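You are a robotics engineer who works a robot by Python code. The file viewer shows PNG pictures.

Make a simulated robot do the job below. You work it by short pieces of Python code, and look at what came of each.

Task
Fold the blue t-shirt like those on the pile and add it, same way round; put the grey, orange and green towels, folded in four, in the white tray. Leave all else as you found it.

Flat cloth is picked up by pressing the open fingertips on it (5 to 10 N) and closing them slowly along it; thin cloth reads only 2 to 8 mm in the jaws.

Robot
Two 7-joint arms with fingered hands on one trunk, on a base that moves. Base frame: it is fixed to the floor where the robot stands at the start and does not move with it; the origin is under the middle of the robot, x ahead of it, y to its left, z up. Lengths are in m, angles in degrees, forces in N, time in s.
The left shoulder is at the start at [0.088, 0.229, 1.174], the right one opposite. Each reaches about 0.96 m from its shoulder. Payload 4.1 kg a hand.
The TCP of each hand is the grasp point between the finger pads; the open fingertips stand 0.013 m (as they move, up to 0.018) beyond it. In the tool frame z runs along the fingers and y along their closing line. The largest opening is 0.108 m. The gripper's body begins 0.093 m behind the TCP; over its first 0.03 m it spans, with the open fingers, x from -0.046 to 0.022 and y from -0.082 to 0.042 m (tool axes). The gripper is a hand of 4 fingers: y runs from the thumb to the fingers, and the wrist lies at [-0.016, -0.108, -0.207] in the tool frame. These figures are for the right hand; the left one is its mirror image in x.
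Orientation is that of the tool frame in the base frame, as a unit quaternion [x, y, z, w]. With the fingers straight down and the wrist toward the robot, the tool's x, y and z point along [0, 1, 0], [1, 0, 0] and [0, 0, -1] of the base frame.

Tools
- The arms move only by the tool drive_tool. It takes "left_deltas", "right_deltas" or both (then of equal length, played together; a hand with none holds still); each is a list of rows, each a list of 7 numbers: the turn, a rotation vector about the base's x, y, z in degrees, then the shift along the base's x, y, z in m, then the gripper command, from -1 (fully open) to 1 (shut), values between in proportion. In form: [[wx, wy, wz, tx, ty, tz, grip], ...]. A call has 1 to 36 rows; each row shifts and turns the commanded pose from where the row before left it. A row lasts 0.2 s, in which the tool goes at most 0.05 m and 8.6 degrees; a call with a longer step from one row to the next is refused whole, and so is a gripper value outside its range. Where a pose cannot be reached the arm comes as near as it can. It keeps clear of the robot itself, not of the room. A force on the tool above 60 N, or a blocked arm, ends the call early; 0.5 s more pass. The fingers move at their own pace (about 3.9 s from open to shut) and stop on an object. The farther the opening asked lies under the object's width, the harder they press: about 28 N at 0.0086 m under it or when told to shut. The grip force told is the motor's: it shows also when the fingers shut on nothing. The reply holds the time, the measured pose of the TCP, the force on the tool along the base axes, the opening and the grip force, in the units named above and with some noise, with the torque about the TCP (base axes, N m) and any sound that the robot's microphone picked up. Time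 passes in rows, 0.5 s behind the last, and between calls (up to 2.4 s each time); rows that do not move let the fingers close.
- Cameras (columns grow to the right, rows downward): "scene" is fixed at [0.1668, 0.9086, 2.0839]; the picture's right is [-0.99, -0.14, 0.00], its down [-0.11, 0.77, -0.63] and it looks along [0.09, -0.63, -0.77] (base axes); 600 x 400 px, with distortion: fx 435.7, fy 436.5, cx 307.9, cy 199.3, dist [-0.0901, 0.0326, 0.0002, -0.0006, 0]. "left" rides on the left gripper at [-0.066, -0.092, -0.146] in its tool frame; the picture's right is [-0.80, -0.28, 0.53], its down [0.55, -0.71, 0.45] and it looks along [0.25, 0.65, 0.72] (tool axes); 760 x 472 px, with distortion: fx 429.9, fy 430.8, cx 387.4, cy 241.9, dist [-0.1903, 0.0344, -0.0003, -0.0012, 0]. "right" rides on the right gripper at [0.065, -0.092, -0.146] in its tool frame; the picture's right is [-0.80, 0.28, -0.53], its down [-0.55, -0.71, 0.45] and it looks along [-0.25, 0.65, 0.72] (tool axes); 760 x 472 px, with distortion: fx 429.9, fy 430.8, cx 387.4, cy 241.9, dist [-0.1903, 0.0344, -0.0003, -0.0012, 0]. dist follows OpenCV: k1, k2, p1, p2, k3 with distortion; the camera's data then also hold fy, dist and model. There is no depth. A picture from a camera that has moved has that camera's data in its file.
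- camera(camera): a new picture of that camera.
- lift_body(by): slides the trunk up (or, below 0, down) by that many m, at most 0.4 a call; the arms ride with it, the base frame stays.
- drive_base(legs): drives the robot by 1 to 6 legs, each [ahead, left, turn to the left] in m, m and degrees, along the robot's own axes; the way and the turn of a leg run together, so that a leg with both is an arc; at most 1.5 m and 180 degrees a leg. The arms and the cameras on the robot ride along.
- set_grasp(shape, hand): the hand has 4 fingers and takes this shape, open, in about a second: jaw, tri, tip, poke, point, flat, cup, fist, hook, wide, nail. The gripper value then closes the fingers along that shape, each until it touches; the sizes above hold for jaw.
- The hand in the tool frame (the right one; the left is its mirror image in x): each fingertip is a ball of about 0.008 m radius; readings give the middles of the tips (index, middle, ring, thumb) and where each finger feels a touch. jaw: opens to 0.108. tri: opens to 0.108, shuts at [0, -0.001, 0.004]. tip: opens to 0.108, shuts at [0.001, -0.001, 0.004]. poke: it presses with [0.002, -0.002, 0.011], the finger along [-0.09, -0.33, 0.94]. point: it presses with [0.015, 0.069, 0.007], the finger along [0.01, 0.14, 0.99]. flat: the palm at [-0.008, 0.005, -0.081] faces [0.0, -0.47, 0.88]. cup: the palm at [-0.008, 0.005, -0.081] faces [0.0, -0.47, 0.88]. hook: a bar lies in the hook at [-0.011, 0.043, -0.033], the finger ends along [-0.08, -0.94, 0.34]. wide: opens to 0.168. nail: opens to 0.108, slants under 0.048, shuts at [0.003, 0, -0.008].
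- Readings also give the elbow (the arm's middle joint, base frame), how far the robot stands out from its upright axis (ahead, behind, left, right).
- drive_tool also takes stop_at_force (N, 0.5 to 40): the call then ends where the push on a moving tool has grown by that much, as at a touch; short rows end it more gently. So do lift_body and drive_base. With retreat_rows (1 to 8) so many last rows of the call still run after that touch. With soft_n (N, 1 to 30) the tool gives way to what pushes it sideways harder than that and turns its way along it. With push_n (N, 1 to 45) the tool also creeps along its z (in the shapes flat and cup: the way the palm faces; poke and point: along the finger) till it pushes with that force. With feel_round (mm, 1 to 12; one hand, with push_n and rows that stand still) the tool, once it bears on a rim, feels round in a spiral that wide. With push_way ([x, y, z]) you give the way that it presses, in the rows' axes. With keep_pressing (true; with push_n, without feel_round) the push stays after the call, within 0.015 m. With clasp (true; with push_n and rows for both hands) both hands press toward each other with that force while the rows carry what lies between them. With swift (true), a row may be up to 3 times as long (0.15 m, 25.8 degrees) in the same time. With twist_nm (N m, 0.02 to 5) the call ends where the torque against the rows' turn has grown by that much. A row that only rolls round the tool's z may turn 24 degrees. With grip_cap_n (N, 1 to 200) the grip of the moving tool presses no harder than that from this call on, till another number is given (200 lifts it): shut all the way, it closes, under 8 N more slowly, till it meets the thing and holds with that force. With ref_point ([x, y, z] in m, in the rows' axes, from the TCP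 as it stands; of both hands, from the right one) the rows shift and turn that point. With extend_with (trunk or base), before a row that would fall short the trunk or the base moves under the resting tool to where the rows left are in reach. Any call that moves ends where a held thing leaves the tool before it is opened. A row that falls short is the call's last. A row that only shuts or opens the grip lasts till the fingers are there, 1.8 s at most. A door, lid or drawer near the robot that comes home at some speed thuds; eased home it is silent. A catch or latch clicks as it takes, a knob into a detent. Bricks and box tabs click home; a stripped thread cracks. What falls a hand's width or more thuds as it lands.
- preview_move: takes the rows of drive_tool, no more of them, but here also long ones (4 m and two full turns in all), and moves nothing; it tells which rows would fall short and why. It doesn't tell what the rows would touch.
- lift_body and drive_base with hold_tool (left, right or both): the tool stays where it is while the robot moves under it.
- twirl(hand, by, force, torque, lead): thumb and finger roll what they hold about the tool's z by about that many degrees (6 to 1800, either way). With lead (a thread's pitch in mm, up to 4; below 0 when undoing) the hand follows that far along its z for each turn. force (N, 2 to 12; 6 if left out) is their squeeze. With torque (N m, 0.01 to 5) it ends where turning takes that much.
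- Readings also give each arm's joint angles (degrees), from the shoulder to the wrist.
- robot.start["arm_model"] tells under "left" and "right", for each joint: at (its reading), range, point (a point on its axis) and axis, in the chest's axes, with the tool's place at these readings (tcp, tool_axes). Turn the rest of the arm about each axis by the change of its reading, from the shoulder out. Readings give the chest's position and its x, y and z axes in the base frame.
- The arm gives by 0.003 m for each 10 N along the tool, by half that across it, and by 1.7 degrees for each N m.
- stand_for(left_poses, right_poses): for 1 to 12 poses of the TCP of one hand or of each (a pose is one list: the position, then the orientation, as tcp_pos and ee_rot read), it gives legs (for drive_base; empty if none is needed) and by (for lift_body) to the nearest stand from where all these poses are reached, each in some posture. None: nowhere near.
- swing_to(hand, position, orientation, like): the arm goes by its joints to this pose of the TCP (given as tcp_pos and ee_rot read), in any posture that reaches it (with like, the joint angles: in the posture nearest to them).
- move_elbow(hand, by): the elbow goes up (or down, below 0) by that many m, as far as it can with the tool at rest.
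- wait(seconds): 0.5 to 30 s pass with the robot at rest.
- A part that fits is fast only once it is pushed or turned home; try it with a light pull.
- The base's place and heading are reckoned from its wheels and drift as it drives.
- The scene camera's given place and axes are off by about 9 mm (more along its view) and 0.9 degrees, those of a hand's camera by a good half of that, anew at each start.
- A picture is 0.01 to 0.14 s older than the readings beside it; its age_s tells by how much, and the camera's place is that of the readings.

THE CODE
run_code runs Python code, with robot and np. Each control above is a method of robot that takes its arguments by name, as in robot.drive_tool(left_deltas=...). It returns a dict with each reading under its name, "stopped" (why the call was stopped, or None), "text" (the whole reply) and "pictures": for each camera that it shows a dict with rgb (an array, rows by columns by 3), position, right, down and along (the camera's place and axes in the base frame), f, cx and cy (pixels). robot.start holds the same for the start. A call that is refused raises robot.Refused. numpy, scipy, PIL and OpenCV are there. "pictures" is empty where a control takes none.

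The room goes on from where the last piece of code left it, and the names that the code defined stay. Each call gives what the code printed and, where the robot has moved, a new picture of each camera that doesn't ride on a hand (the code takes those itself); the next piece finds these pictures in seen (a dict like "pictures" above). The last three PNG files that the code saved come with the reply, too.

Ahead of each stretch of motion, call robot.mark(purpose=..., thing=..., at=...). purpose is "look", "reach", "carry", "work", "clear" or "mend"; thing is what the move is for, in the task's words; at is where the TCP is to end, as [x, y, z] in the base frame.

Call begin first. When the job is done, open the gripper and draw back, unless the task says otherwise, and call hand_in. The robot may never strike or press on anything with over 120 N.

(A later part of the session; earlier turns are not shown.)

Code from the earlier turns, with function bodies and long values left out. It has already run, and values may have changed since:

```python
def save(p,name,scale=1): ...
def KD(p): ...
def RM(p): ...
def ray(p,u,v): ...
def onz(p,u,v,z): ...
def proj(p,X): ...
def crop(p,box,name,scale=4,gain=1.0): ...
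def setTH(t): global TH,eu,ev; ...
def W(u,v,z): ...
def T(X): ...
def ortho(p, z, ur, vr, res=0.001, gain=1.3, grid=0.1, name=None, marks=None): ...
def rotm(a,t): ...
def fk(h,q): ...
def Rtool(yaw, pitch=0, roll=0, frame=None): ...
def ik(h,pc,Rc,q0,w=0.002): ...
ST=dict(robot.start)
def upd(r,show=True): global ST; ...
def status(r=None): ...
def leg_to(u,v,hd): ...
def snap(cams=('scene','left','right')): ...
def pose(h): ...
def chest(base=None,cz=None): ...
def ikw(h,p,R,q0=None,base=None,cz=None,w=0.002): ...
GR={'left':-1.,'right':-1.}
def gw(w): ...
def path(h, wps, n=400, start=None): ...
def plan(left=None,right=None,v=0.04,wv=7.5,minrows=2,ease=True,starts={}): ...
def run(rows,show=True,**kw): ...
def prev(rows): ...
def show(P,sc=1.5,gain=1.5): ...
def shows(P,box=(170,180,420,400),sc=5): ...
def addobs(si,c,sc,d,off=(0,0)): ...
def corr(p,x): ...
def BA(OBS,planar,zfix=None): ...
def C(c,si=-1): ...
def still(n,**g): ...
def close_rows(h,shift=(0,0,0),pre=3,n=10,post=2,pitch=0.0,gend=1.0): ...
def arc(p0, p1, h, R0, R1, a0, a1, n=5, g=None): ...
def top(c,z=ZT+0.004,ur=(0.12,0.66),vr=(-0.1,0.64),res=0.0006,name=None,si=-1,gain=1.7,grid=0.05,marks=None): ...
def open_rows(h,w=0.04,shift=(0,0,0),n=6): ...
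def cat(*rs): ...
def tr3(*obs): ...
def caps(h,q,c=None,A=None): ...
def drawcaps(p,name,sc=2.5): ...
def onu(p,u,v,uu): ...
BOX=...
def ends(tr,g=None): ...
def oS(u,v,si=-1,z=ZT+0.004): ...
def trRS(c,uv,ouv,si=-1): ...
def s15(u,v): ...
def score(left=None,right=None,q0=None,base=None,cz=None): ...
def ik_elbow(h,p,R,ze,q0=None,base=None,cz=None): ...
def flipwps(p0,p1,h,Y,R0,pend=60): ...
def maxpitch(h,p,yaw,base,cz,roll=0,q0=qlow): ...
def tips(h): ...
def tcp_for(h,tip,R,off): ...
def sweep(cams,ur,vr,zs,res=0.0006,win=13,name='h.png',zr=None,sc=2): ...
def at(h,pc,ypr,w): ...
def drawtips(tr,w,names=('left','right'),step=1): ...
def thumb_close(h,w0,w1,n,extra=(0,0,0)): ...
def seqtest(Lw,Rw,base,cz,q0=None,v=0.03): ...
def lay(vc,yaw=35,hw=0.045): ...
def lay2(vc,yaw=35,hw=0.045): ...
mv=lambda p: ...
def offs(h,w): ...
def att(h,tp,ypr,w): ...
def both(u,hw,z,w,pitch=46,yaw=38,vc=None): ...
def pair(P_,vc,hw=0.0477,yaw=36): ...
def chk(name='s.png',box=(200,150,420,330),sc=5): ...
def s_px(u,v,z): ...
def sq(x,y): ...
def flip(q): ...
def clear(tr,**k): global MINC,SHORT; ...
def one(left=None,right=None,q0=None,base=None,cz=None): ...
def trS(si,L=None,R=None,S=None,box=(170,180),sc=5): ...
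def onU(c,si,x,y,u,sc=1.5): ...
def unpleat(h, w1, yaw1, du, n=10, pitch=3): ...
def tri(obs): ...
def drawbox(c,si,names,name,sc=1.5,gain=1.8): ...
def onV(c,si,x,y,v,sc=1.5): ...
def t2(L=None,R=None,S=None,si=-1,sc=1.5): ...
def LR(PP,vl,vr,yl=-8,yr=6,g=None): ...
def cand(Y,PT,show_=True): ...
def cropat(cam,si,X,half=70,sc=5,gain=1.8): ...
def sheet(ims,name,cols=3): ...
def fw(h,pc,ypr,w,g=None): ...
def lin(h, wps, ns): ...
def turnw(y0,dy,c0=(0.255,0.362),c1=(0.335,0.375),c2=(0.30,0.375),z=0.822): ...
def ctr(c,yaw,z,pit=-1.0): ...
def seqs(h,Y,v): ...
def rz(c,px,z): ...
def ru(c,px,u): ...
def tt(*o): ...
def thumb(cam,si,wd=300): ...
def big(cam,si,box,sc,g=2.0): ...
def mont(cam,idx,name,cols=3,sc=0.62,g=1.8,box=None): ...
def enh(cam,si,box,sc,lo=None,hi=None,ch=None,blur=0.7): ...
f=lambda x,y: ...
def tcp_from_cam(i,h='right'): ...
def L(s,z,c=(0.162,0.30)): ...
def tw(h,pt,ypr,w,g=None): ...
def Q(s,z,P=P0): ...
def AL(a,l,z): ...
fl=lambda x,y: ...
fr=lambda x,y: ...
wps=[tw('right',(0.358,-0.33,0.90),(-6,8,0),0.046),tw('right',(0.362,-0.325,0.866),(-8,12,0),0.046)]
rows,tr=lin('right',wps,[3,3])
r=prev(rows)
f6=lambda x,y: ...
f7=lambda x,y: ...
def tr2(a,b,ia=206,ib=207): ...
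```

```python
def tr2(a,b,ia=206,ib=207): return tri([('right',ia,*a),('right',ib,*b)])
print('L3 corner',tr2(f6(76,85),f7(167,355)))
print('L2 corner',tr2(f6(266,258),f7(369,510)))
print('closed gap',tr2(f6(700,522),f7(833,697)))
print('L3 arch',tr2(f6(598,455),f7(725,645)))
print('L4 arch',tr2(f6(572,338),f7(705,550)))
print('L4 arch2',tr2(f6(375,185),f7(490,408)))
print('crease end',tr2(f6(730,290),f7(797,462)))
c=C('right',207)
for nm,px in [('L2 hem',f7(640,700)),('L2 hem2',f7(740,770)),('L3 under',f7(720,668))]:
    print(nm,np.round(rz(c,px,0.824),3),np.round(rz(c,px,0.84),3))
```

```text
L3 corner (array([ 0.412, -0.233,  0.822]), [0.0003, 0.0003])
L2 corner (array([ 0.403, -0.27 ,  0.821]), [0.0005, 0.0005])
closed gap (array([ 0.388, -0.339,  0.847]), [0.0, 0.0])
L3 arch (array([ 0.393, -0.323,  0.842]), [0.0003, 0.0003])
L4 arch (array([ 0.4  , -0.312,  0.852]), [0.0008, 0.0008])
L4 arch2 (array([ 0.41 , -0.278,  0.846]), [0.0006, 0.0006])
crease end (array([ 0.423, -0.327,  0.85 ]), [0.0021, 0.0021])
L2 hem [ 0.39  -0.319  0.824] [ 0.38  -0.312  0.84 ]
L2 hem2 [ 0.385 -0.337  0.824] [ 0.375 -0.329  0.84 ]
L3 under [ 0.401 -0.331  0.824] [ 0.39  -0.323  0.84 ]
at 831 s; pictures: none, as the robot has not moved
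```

```python
F=(0.436,-0.333,0.8435)
wps=[tw('right',(0.374,-0.329,0.85),(-4,6,0),0.046),fw('right',F,(-3,4.5,0),0.046),fw('right',F,(-3,6,0),0.025),fw('right',F,(-3,4,0),0.010,gw(0.003)),fw('right',F,(-3,4,0),0.010,gw(0.003))]
rows,tr=lin('right',wps,[3,3,6,5,2])
clear(tr); r=prev(rows)
if MINC>0.007 and 'every row' in r['text']:
    run(rows,grip_cap_n=10)
    P=snap(); big('right',-1,(120,150,500,472),3.2,2.6).save('r.png')
    print(np.round(tips('right'),4))
```

```text
n 20 short {} {('right', 'shelf'): ((0.041), 'wrist', 19), ('right', 'trayF'): ((0.045), 'palm', 6)} {'right': array([  51.,   56.,  -44.,   86., -134.,   63., -137.])}
19 rows; every row is in reach
right fingertips at the last pose, as now bent (base frame): [[0.531, -0.172, 0.844], [0.537, -0.19, 0.843], [0.541, -0.208, 0.848], [0.475, -0.199, 0.841]]
t=835.2 stopped=None
 L uvz=[0.1767 0.1699 1.0212] w=0.0801 gf=0.0 F=[-0.7 -0.1 -1.8] q=[  82   93  -71  139 -116   51 -120] elb=[-0.09  0.54  1.27]
 R uvz=[ 0.4233 -0.3325  0.8467] w=0.0121 gf=9.9 F=[-1.9 -0.4  1.1] q=[  51   57  -45   88 -134   62 -136] elb=[ 0.04 -0.55  1.06]
 base uv=[-0.304 -0.046] hd=17.6 chest z=1.156
snap 208
[[ 0.4352 -0.3241  0.8435]
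 [ 0.4357 -0.3417  0.8442]
 [ 0.4317 -0.3597  0.8469]
 [ 0.415  -0.3313  0.8454]]
at 835 s; pictures: scene, r.png
```

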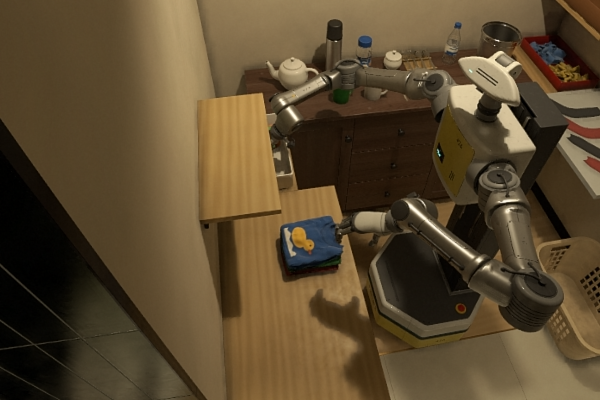

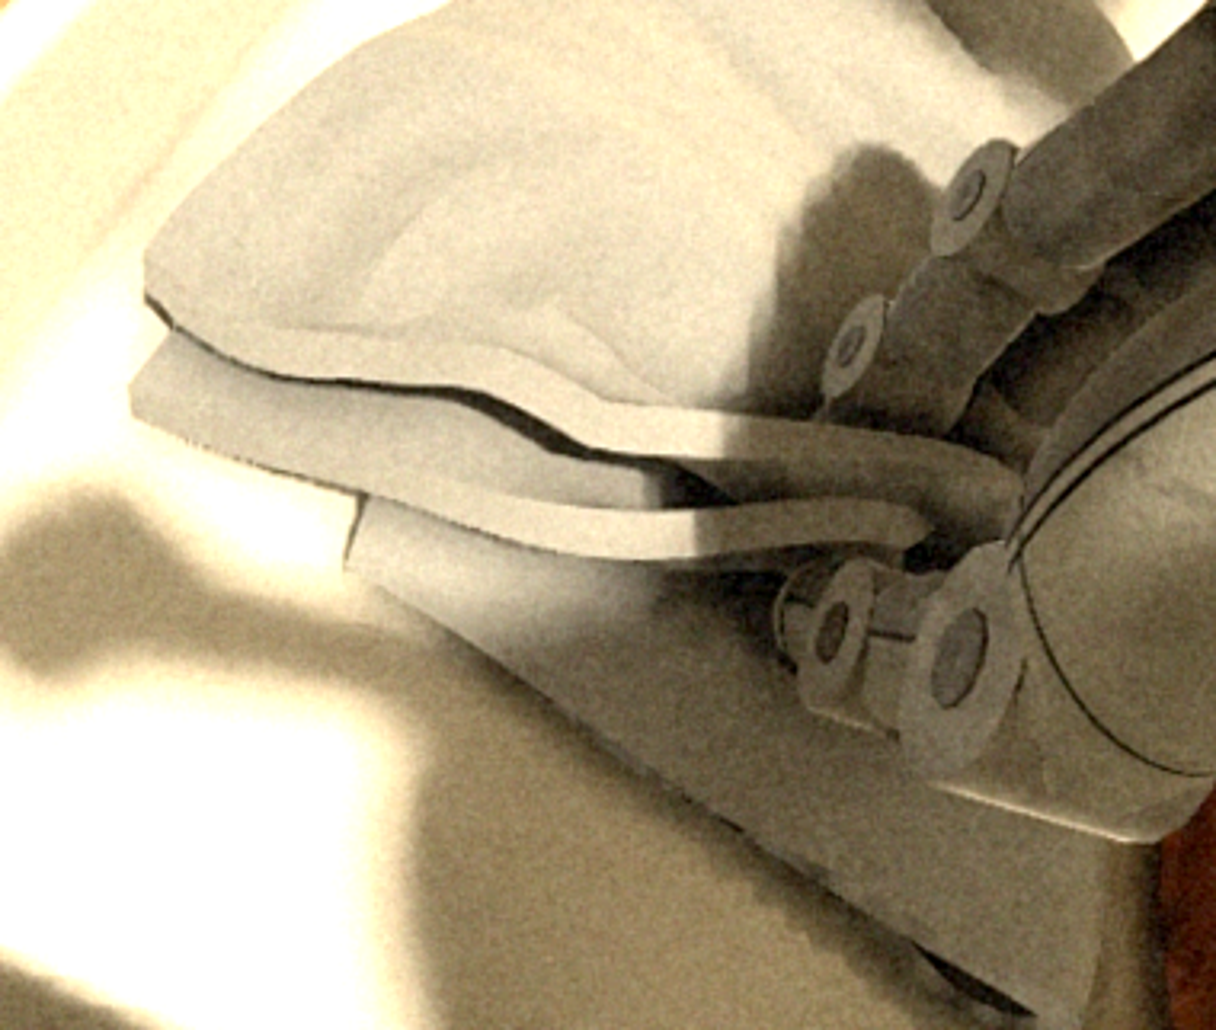

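```python
g=GR['right']
wps=[((0.428,-0.338,0.875),Rtool(0,8,0),g),((0.424,-0.378,0.878),Rtool(8,8,0),g),((0.415,-0.378,0.855),Rtool(9,6,0),g)]
rows,tr=lin('right',wps,[3,5,3])
clear(tr); r=prev(rows)
if MINC>0.007 and 'every row' in r['text']:
    robot.mark(purpose="mend",thing="grey towel",at=list(map(float,W(0.415,-0.378,0.855))))
    run(rows)
    P=snap(); big('right',-1,(60,100,520,472),2.6,2.6).save('r.png')
    top('right',z=0.826,ur=(0.34,0.60),vr=(-0.43,-0.20),res=0.0003,name='a.png',si=-1,gain=2.4,grid=0.02)
```

```text
n 12 short {} {('right', 'shelf'): ((0.038), 'wrist', 3), ('right', 'trayF'): ((0.057), 'palm', 0)} {'right': array([  47.,   63.,  -44.,   84., -119.,   50., -158.])}
11 rows; every row is in reach
right fingertips at the last pose, as now bent (base frame): [[0.517, -0.221, 0.851], [0.526, -0.237, 0.852], [0.531, -0.254, 0.854], [0.502, -0.238, 0.852]]
t=837.9 stopped=None
 L uvz=[0.1769 0.1695 1.0213] w=0.0801 gf=0.1 F=[-0.9 -0.1 -2.1] q=[  82   93  -71  139 -116   51 -120] elb=[-0.09  0.54  1.27]
 R uvz=[ 0.4153 -0.3781  0.8543] w=0.0099 gf=9.8 F=[ 1.3 -0.2  1.2] q=[  47   64  -45   85 -118   49 -158] elb=[ 0.   -0.59  1.08]
 base uv=[-0.304 -0.046] hd=17.6 chest z=1.156
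snap 209
at 838 s; pictures: scene, r.png, a.png
```

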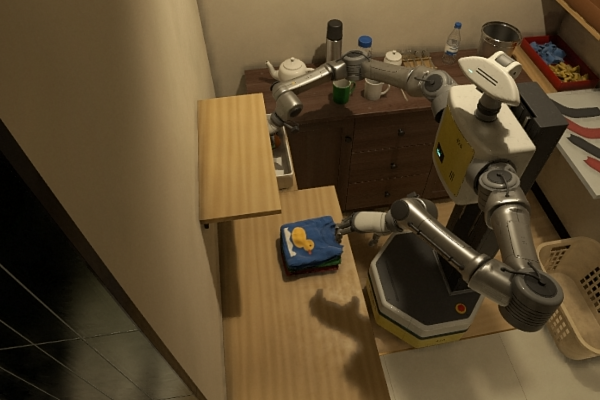

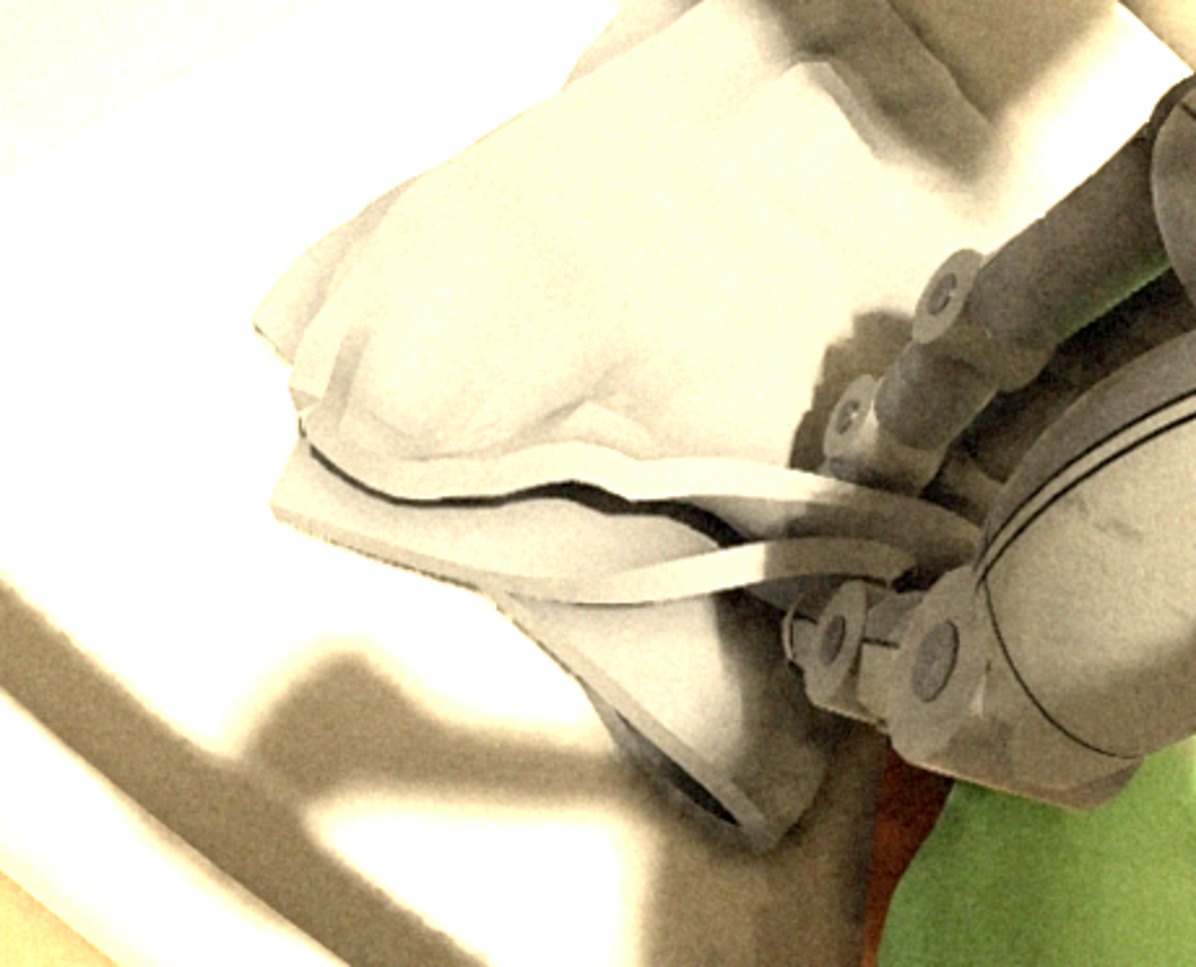

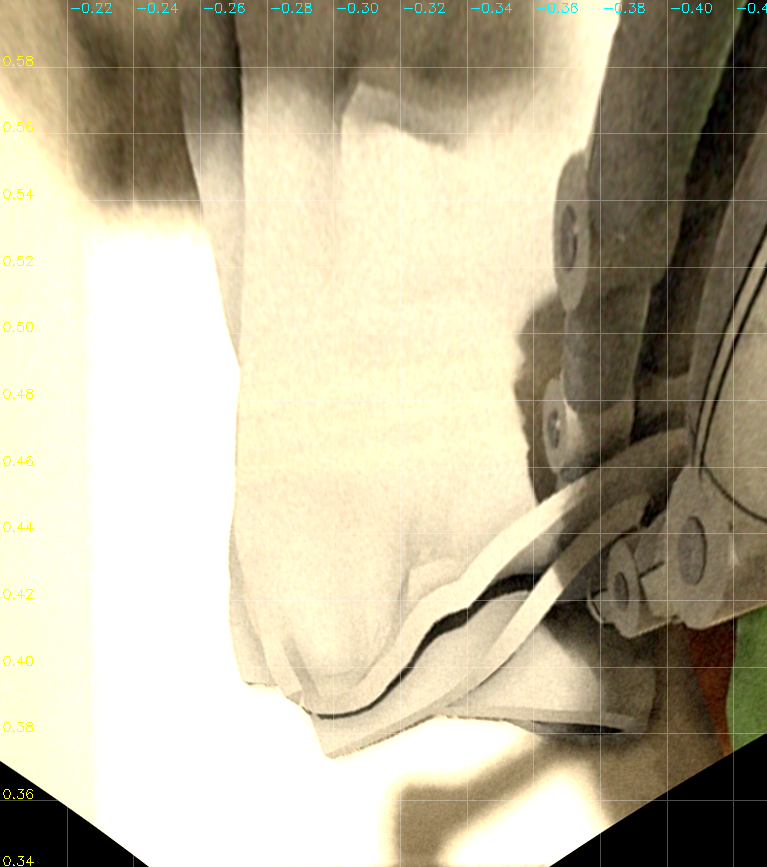

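```python
g=GR['right']
F=(0.436,-0.368,0.8465)
wps=[((0.423,-0.368,0.851),Rtool(2,5,0),g),fw('right',F,(2,3,0),0.046),fw('right',(0.436,-0.368,0.885),(1,4,0),0.05),((0.385,-0.39,0.94),Rtool(-2,2,0),gw(0.05))]
rows,tr=lin('right',wps,[3,8,3,3])
clear(tr); r=prev(rows)
if MINC>0.007 and 'every row' in r['text']:
    robot.mark(purpose="clear",thing="grey towel",at=list(map(float,W(0.385,-0.39,0.94))))
    run(rows)
    P=snap(); big('right',-1,(0,0,620,472),1.9,1.9).save('r.png')
    top('right',z=0.832,ur=(0.32,0.62),vr=(-0.48,-0.20),res=0.0003,name='a.png',si=-1,gain=2.0,grid=0.02)
```

```text
n 18 short {} {('right', 'shelf'): ((0.046), 'palm', 17), ('right', 'trayF'): ((0.051), 'palm', 11)} {'right': array([  53.,   69.,  -42.,   92., -119.,   66., -143.])}
17 rows; every row is in reach
right fingertips at the last pose, as now bent (base frame): [[0.493, -0.245, 0.936], [0.499, -0.262, 0.936], [0.499, -0.279, 0.939], [0.476, -0.257, 0.937]]
t=841.8 stopped=None
 L uvz=[0.1767 0.1696 1.0213] w=0.0801 gf=0.1 F=[-0.8 -0.2 -1.8] q=[  82   93  -71  139 -116   51 -120] elb=[-0.09  0.54  1.27]
 R uvz=[ 0.3846 -0.3905  0.9401] w=0.0493 gf=0.0 F=[-0.1  0.  -0.1] q=[  52   70  -41   93 -119   66 -143] elb=[-0.   -0.6   1.12]
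 base uv=[-0.304 -0.046] hd=17.6 chest z=1.156
snap 210
at 842 s; pictures: scene, r.png, a.png
```

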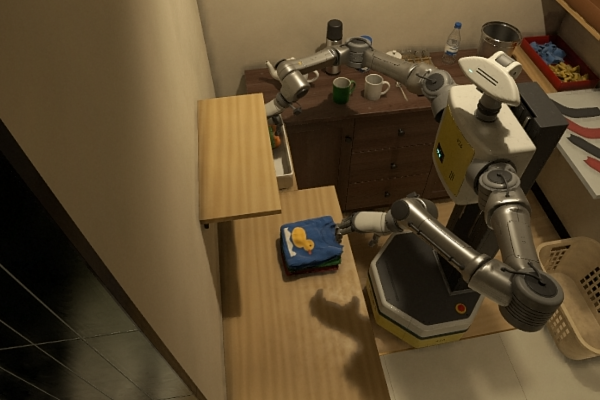

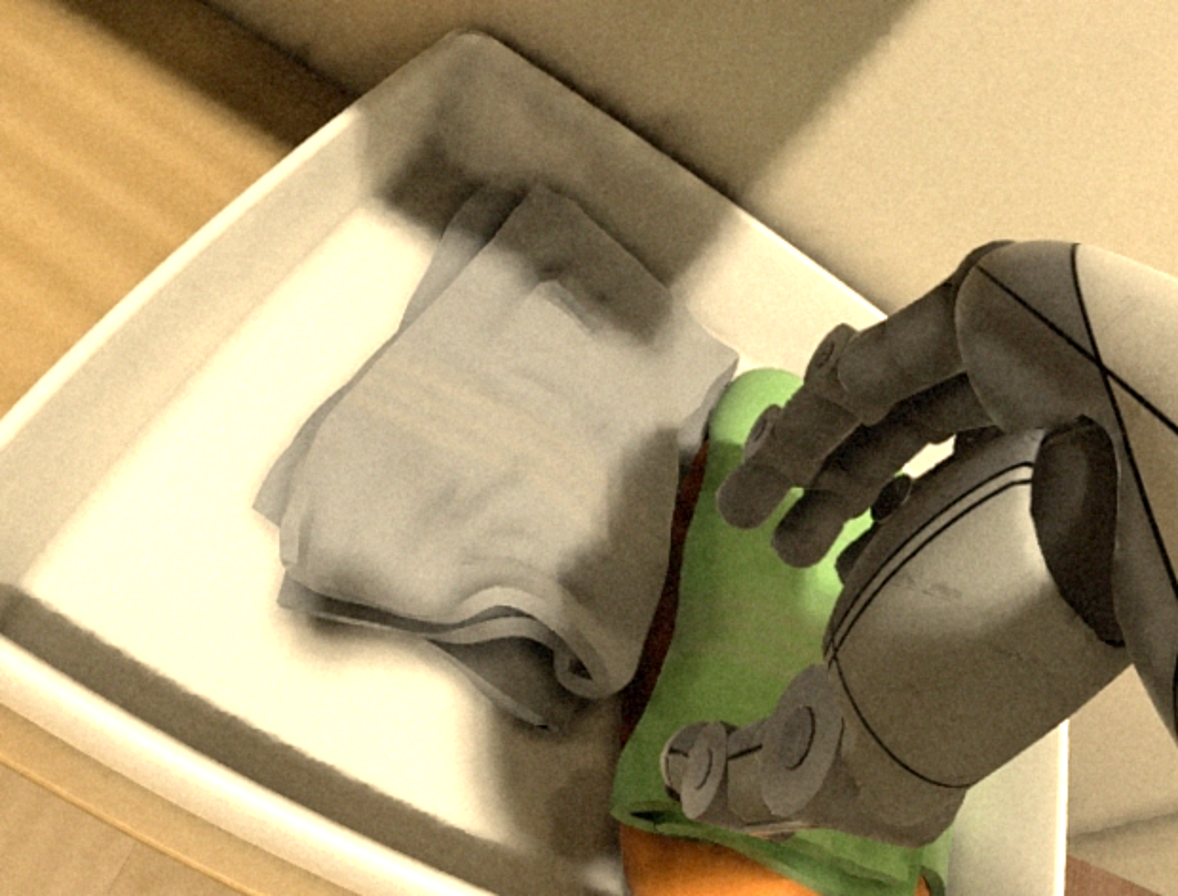

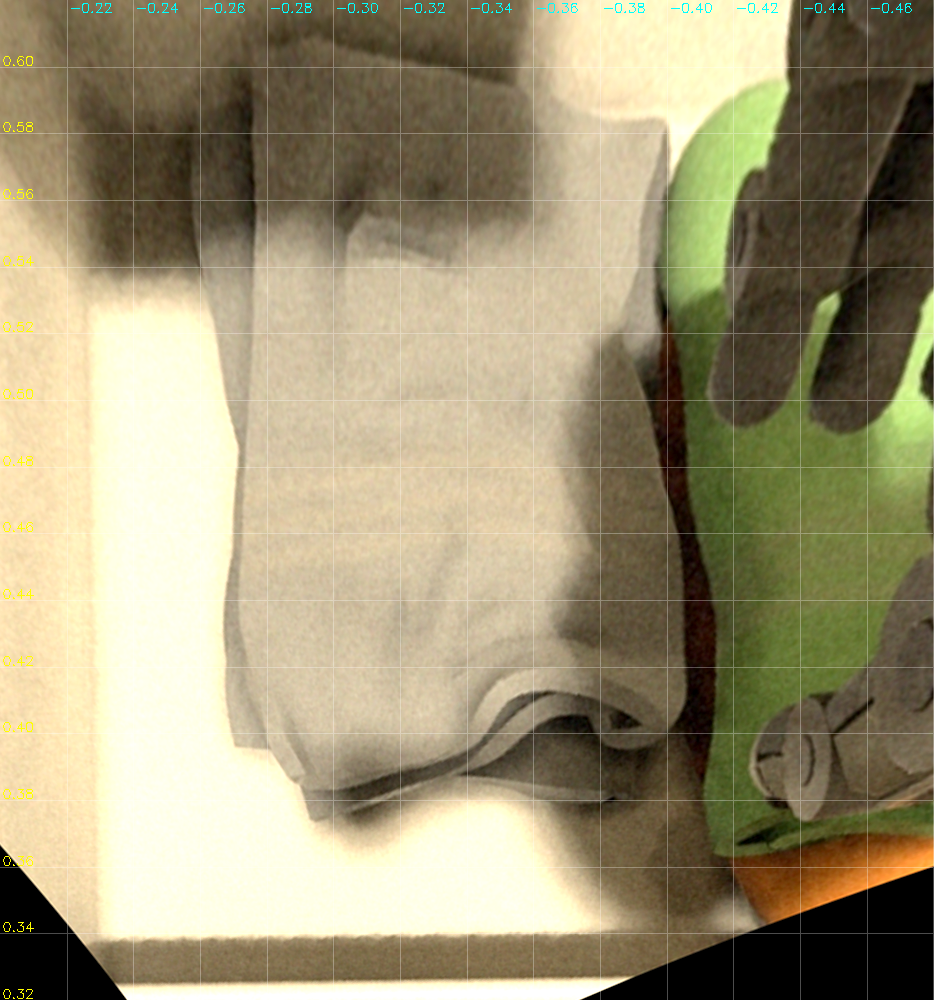

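```python
wps=[tw('right',(0.372,-0.365,0.875),(-2,8,0),0.06),tw('right',(0.376,-0.358,0.839),(-2,13,0),0.06),tw('right',(0.402,-0.352,0.8385),(-2,15,0),0.058),tw('right',(0.401,-0.318,0.8405),(-2,15,0),0.056)]
rows,tr=lin('right',wps,[3,3,3,4])
clear(tr); r=prev(rows)
if MINC>0.007 and 'every row' in r['text']:
    robot.mark(purpose="mend",thing="grey towel",at=list(map(float,W(*wps[-1][0]))))
    run(rows)
    P=snap(); big('right',-1,(120,150,500,472),3.2,2.3).save('r.png')
    top('right',z=0.828,ur=(0.34,0.60),vr=(-0.43,-0.20),res=0.0003,name='a.png',si=-1,gain=2.0,grid=0.02)
    print(np.round(tips('right'),4))
```

```text
n 14 short {} {('right', 'shelf'): ((0.047), 'palm', 0), ('right', 'trayF'): ((0.04), 'palm', 6)} {'right': array([  48.,   56.,  -44.,   93., -146.,   58., -129.])}
13 rows; every row is in reach
right fingertips at the last pose, as now bent (base frame): [[0.54, -0.152, 0.857], [0.544, -0.17, 0.857], [0.548, -0.188, 0.861], [0.481, -0.18, 0.841]]
t=844.8 stopped=None
 L uvz=[0.1769 0.1698 1.0212] w=0.0801 gf=0.0 F=[-0.1 -0.3 -2.2] q=[  82   93  -71  139 -116   51 -120] elb=[-0.09  0.54  1.27]
 R uvz=[ 0.4352 -0.3155  0.8523] w=0.0574 gf=0.0 F=[ 1.4 -0.3  0.3] q=[  48   56  -44   94 -146   58 -128] elb=[ 0.03 -0.56  1.05]
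 base uv=[-0.304 -0.046] hd=17.6 chest z=1.156
snap 211
[[ 0.4721 -0.3082  0.8578]
 [ 0.4707 -0.3273  0.8579]
 [ 0.4689 -0.3442  0.8611]
 [ 0.4    -0.3184  0.8401]]
at 845 s; pictures: scene, r.png, a.png
```

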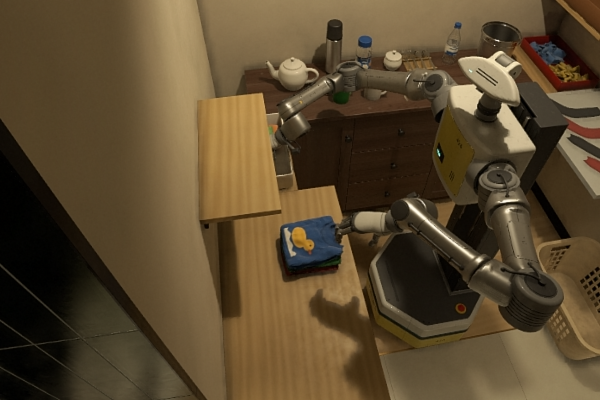

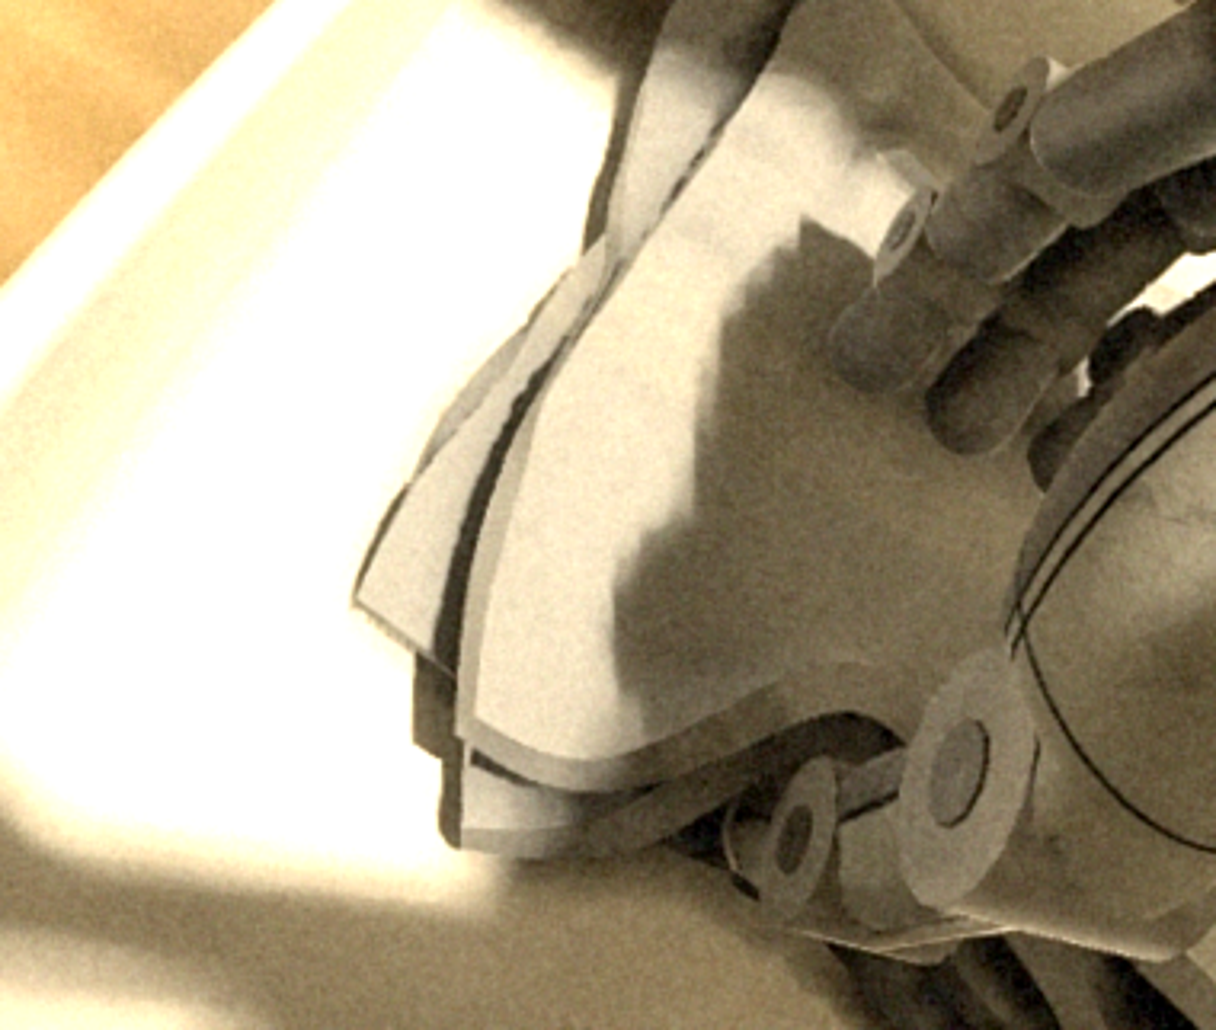

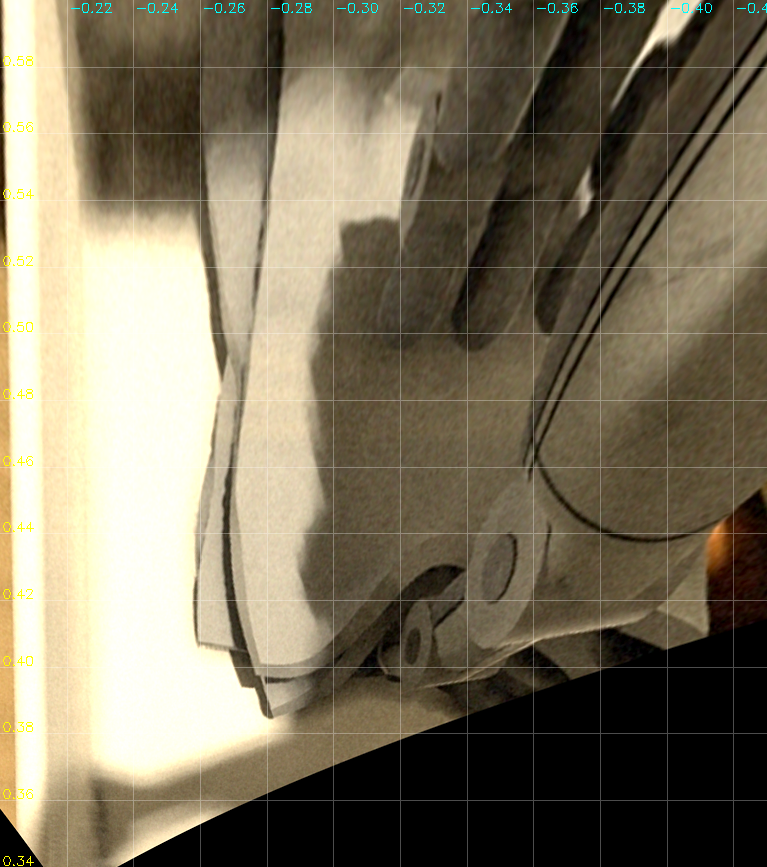

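```python
g=gw(0.003)
wps=[tw('right',(0.404,-0.316,0.846),(-2,16,0),0.03),tw('right',(0.406,-0.316,0.846),(-2,14,0),0.008,g),tw('right',(0.406,-0.316,0.846),(-2,14,0),0.008,g)]
rows,tr=lin('right',wps,[6,5,2])
run(rows,grip_cap_n=10)
wd=ST['right_grip_width']
if wd>0.003:
    wps=[tw('right',(0.414,-0.312,0.875),(-3,14,0),0.008,g),tw('right',(0.442,-0.298,0.872),(-5,15,0),0.008,g),tw('right',(0.434,-0.298,0.846),(-5,12,0),0.008,g)]
    rows,tr=lin('right',wps,[3,3,3])
    clear(tr); r=prev(rows)
    if MINC>0.007 and 'every row' in r['text']:
        robot.mark(purpose="mend",thing="grey towel",at=list(map(float,W(*wps[-1][0]))))
        run(rows)
P=snap(); big('right',-1,(120,120,500,472),3.0,2.3).save('r.png')
top('right',z=0.828,ur=(0.34,0.60),vr=(-0.43,-0.20),res=0.0003,name='a.png',si=-1,gain=2.0,grid=0.02)
print(np.round(tips('right'),4))
```

```text
t=847.9 stopped=None
 L uvz=[0.1769 0.1698 1.0212] w=0.0801 gf=0.0 F=[ 0.  -0.3 -2.2] q=[  82   93  -71  139 -116   51 -120] elb=[-0.09  0.54  1.27]
 R uvz=[ 0.4177 -0.3135  0.8522] w=0.0067 gf=9.8 F=[1. 0. 1.] q=[  47   58  -44   97 -146   60 -127] elb=[ 0.02 -0.56  1.05]
 base uv=[-0.304 -0.046] hd=17.6 chest z=1.156
n 10 short {} {('right', 'shelf'): ((0.035), 'wrist', 6), ('right', 'trayL'): ((0.048), 'fing', 9), ('right', 'trayF'): ((0.042), 'palm', 0)} {'right': array([  51.,   52.,  -45.,   89., -146.,   63., -128.])}
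9 rows; every row is in reach
right fingertips at the last pose, as now bent (base frame): [[0.521, -0.137, 0.849], [0.526, -0.155, 0.849], [0.524, -0.173, 0.852], [0.504, -0.149, 0.847]]
t=850.3 stopped=None
 L uvz=[0.1766 0.1704 1.0212] w=0.0801 gf=0.0 F=[ 0.9 -0.1 -2.1] q=[  82   93  -71  139 -116   51 -120] elb=[-0.09  0.54  1.27]
 R uvz=[ 0.445  -0.2956  0.8527] w=0.0013 gf=1.3 F=[1.3 2.3 5. ] q=[  51   52  -45   90 -146   63 -128] elb=[ 0.05 -0.53  1.04]
 base uv=[-0.304 -0.046] hd=17.6 chest z=1.155
snap 212
[[ 0.4545 -0.2872  0.8496]
 [ 0.4525 -0.3052  0.8498]
 [ 0.4436 -0.3232  0.8521]
 [ 0.4333 -0.2949  0.8458]]
at 850 s; pictures: scene, r.png, a.png
```

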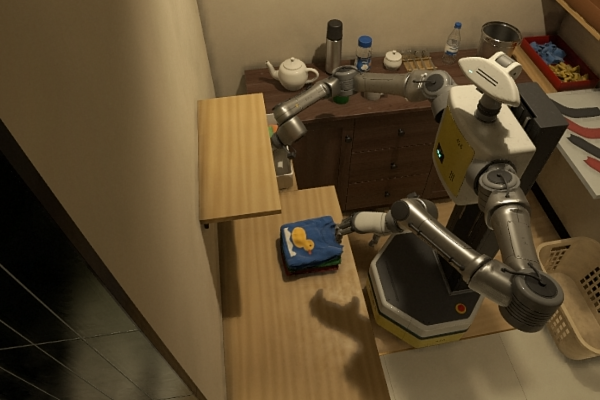

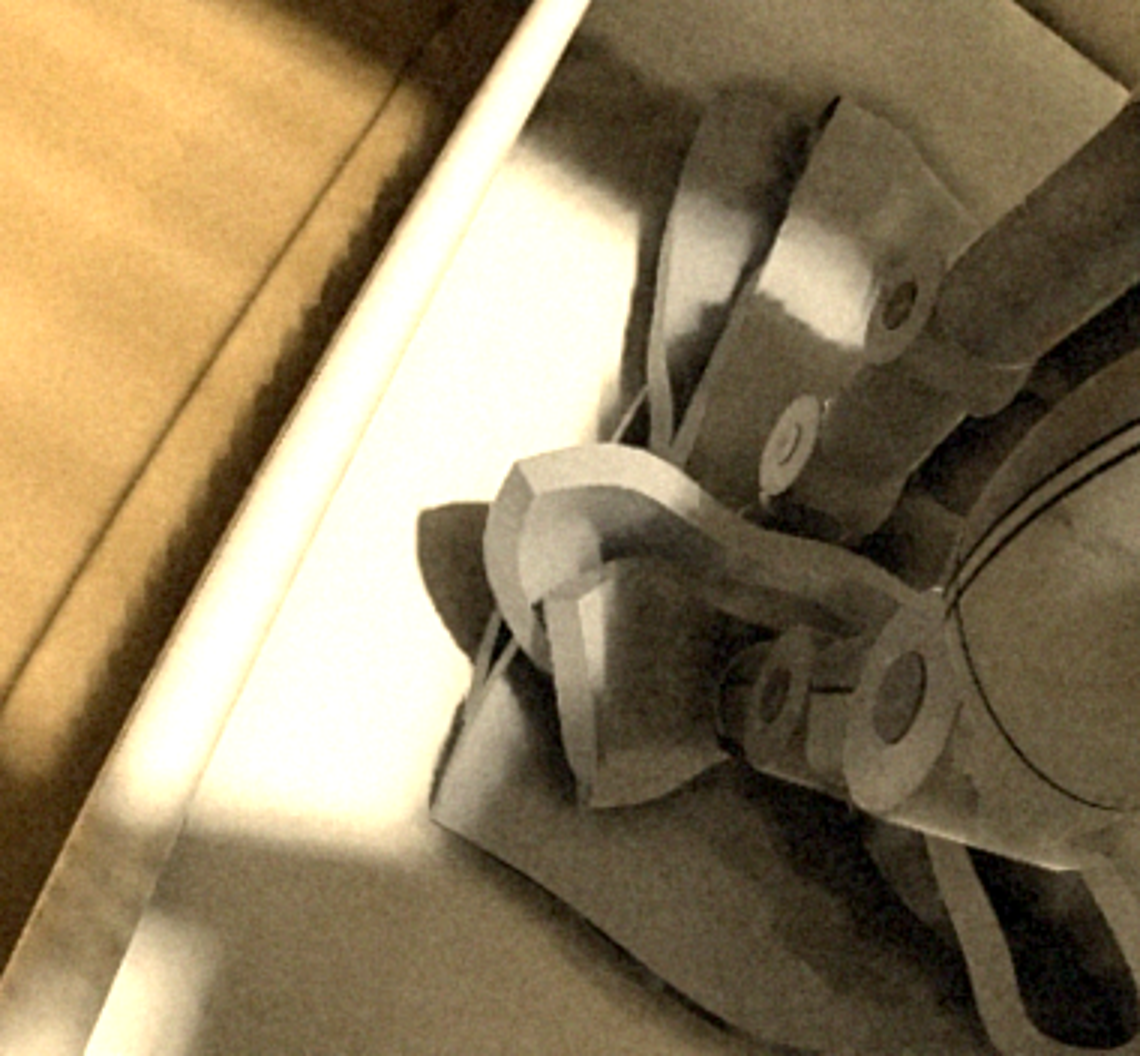

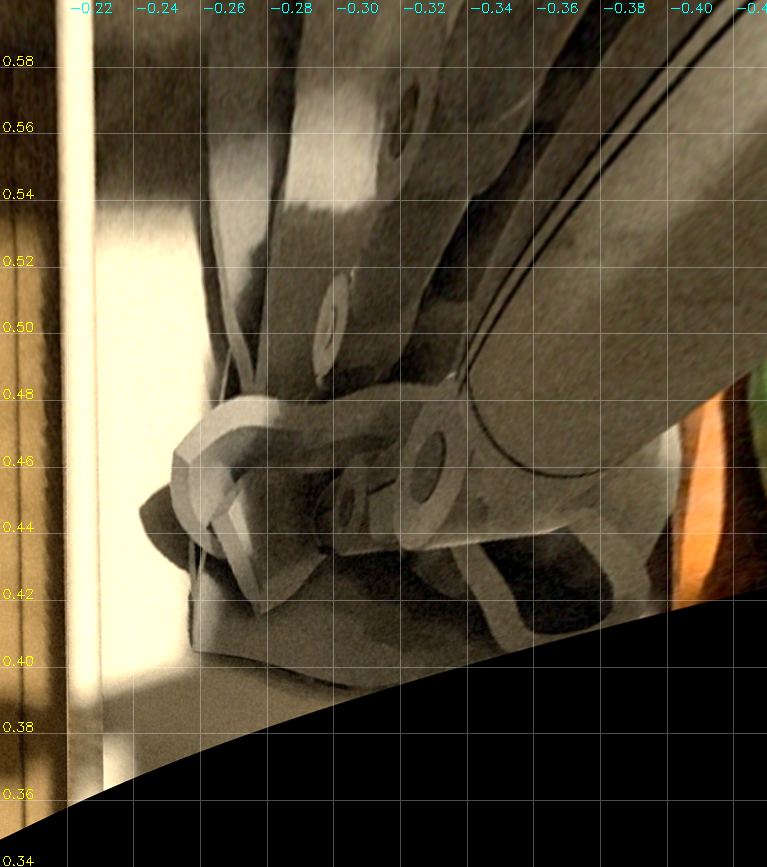

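```python
wps=[tw('right',(0.418,-0.296,0.848),(-5,11,0),0.02),tw('right',(0.405,-0.297,0.856),(-5,9,0),0.036),tw('right',(0.385,-0.32,0.895),(-4,5,0),0.046),((0.39,-0.385,0.94),Rtool(-2,2,0),gw(0.05))]
rows,tr=lin('right',wps,[4,4,3,3])
clear(tr); r=prev(rows)
if MINC>0.007 and 'every row' in r['text']:
    robot.mark(purpose="clear",thing="grey towel",at=list(map(float,W(0.39,-0.385,0.94))))
    run(rows)
    P=snap(); big('right',-1,(60,40,480,440),2.8,2.0).save('r.png')
    top('right',z=0.83,ur=(0.32,0.62),vr=(-0.48,-0.20),res=0.0003,name='a.png',si=-1,gain=2.0,grid=0.02)
```

```text
n 15 short {} {('right', 'shelf'): ((0.026), 'wrist', 11), ('right', 'trayL'): ((0.047), 'fing', 4), ('right', 'trayF'): ((0.058), 'palm', 4)} {'right': array([  52.,   67.,  -39.,   92., -121.,   68., -144.])}
14 rows; every row is in reach
right fingertips at the last pose, as now bent (base frame): [[0.494, -0.239, 0.934], [0.499, -0.256, 0.935], [0.497, -0.275, 0.938], [0.477, -0.253, 0.935]]
t=853.6 stopped=None
 L uvz=[0.1768 0.1695 1.0212] w=0.0801 gf=0.0 F=[ 0.5  0.2 -2.1] q=[  82   93  -71  139 -116   51 -120] elb=[-0.09  0.54  1.27]
 R uvz=[ 0.3905 -0.3866  0.9386] w=0.0475 gf=0.0 F=[0.3 2.3 0.5] q=[  52   67  -39   92 -120   68 -144] elb=[ 0.01 -0.59  1.11]
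 base uv=[-0.304 -0.046] hd=17.6 chest z=1.157
snap 213
at 854 s; pictures: scene, r.png, a.png
```

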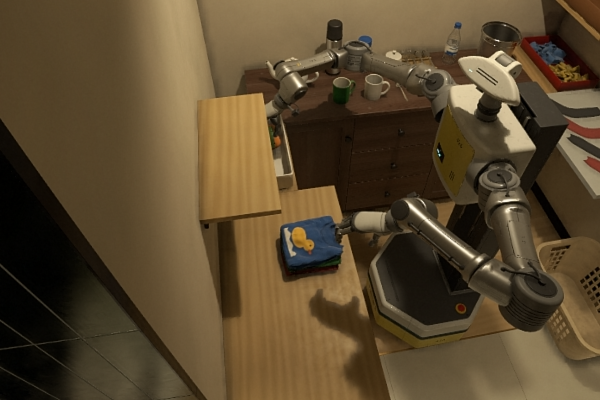

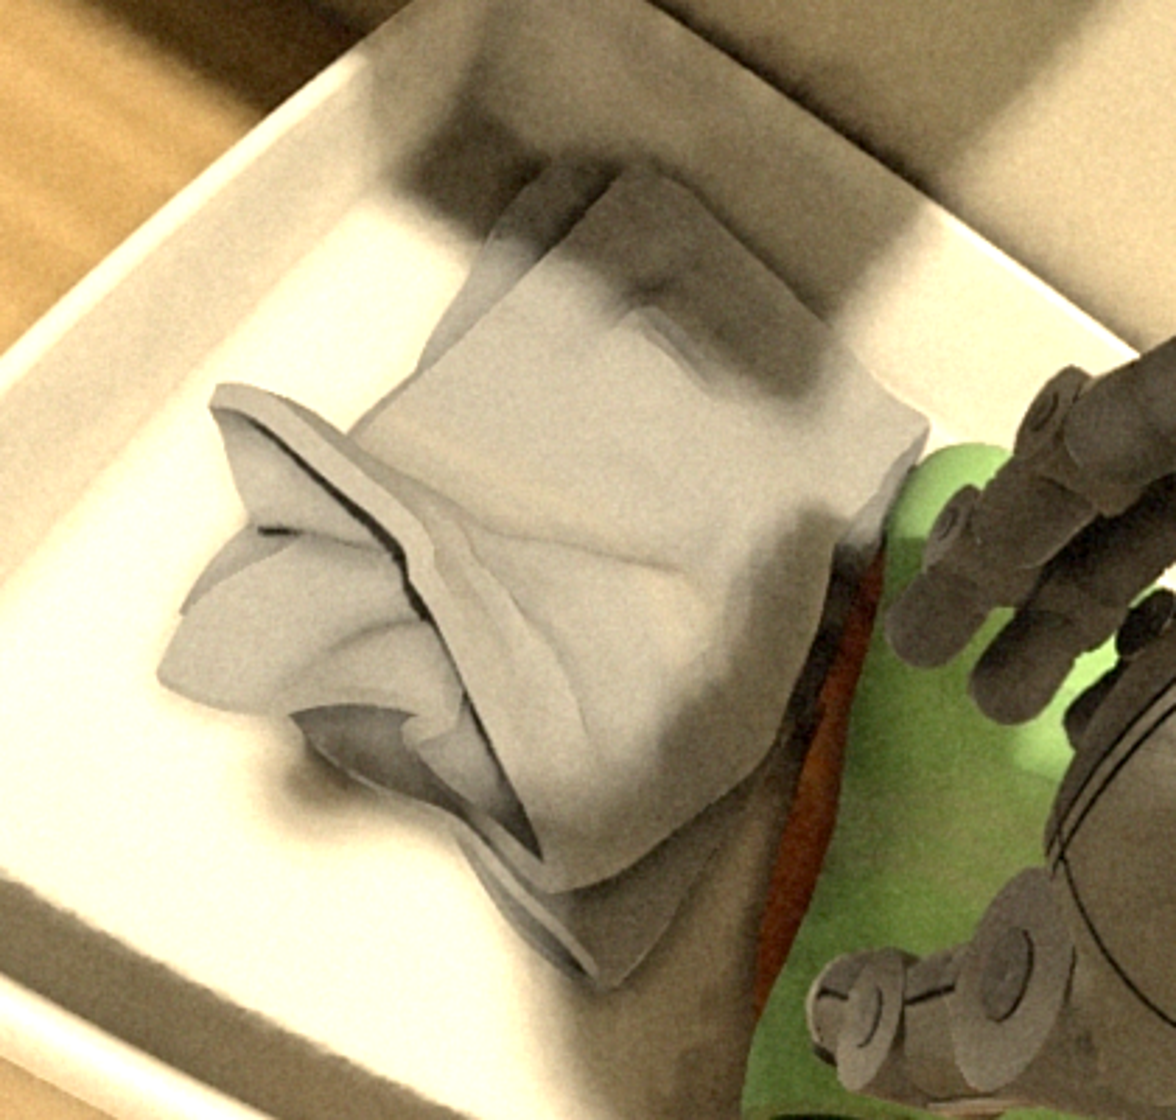

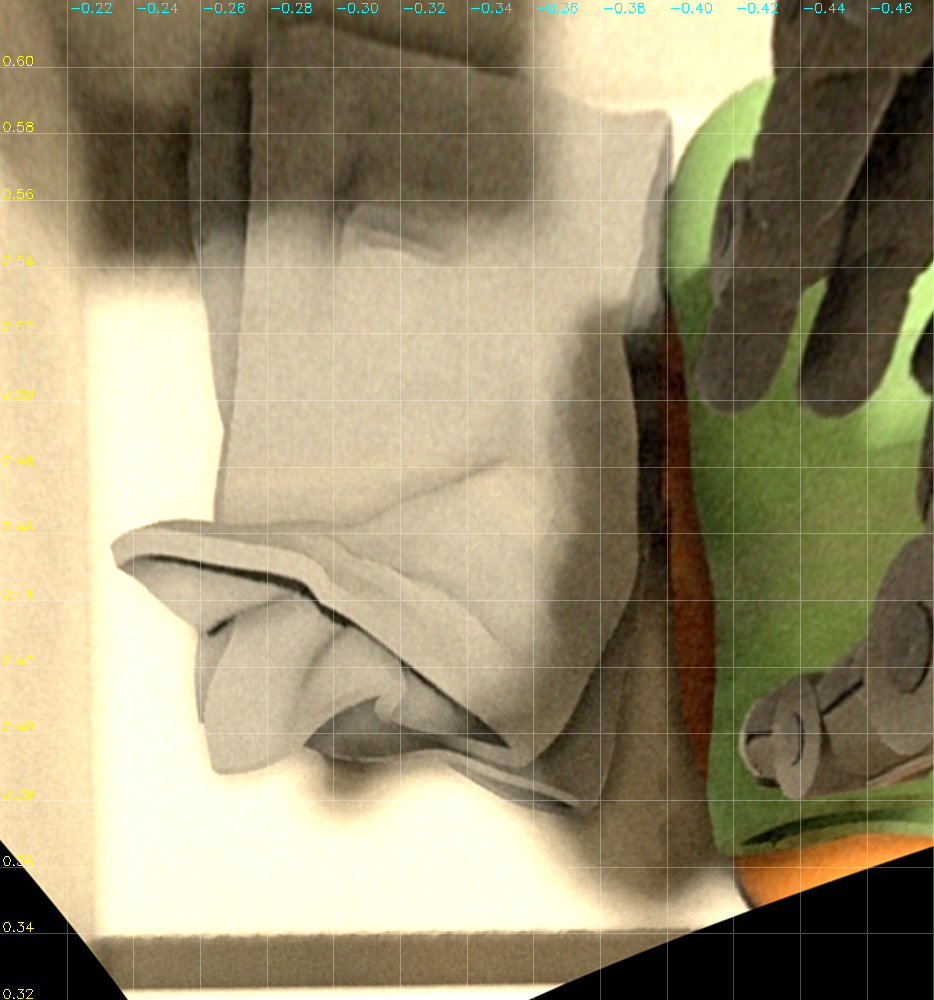

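```python
import inspect
P=snap()
status()
print(tips('right'))
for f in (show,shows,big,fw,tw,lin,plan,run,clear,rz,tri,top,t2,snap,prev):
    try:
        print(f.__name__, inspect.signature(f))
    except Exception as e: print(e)
show(P)
```

```text
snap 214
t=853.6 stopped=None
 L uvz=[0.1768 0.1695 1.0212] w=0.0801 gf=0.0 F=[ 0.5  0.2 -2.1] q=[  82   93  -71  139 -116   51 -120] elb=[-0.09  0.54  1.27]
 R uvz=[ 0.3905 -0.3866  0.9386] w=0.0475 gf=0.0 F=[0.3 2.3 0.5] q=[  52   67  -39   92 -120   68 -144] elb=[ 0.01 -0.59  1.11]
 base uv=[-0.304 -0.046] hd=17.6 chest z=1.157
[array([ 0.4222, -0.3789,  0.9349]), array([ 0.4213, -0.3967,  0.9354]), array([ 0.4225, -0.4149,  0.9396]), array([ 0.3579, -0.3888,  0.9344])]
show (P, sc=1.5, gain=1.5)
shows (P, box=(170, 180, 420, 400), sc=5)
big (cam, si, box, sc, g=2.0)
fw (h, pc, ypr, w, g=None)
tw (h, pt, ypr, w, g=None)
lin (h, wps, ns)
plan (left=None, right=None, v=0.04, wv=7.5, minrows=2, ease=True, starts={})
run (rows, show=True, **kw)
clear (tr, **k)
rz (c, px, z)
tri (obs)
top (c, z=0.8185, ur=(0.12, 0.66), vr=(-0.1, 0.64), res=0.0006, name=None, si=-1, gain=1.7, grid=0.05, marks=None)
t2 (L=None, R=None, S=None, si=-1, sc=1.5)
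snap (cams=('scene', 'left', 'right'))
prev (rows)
at 854 s; pictures: l.png, r.png
```

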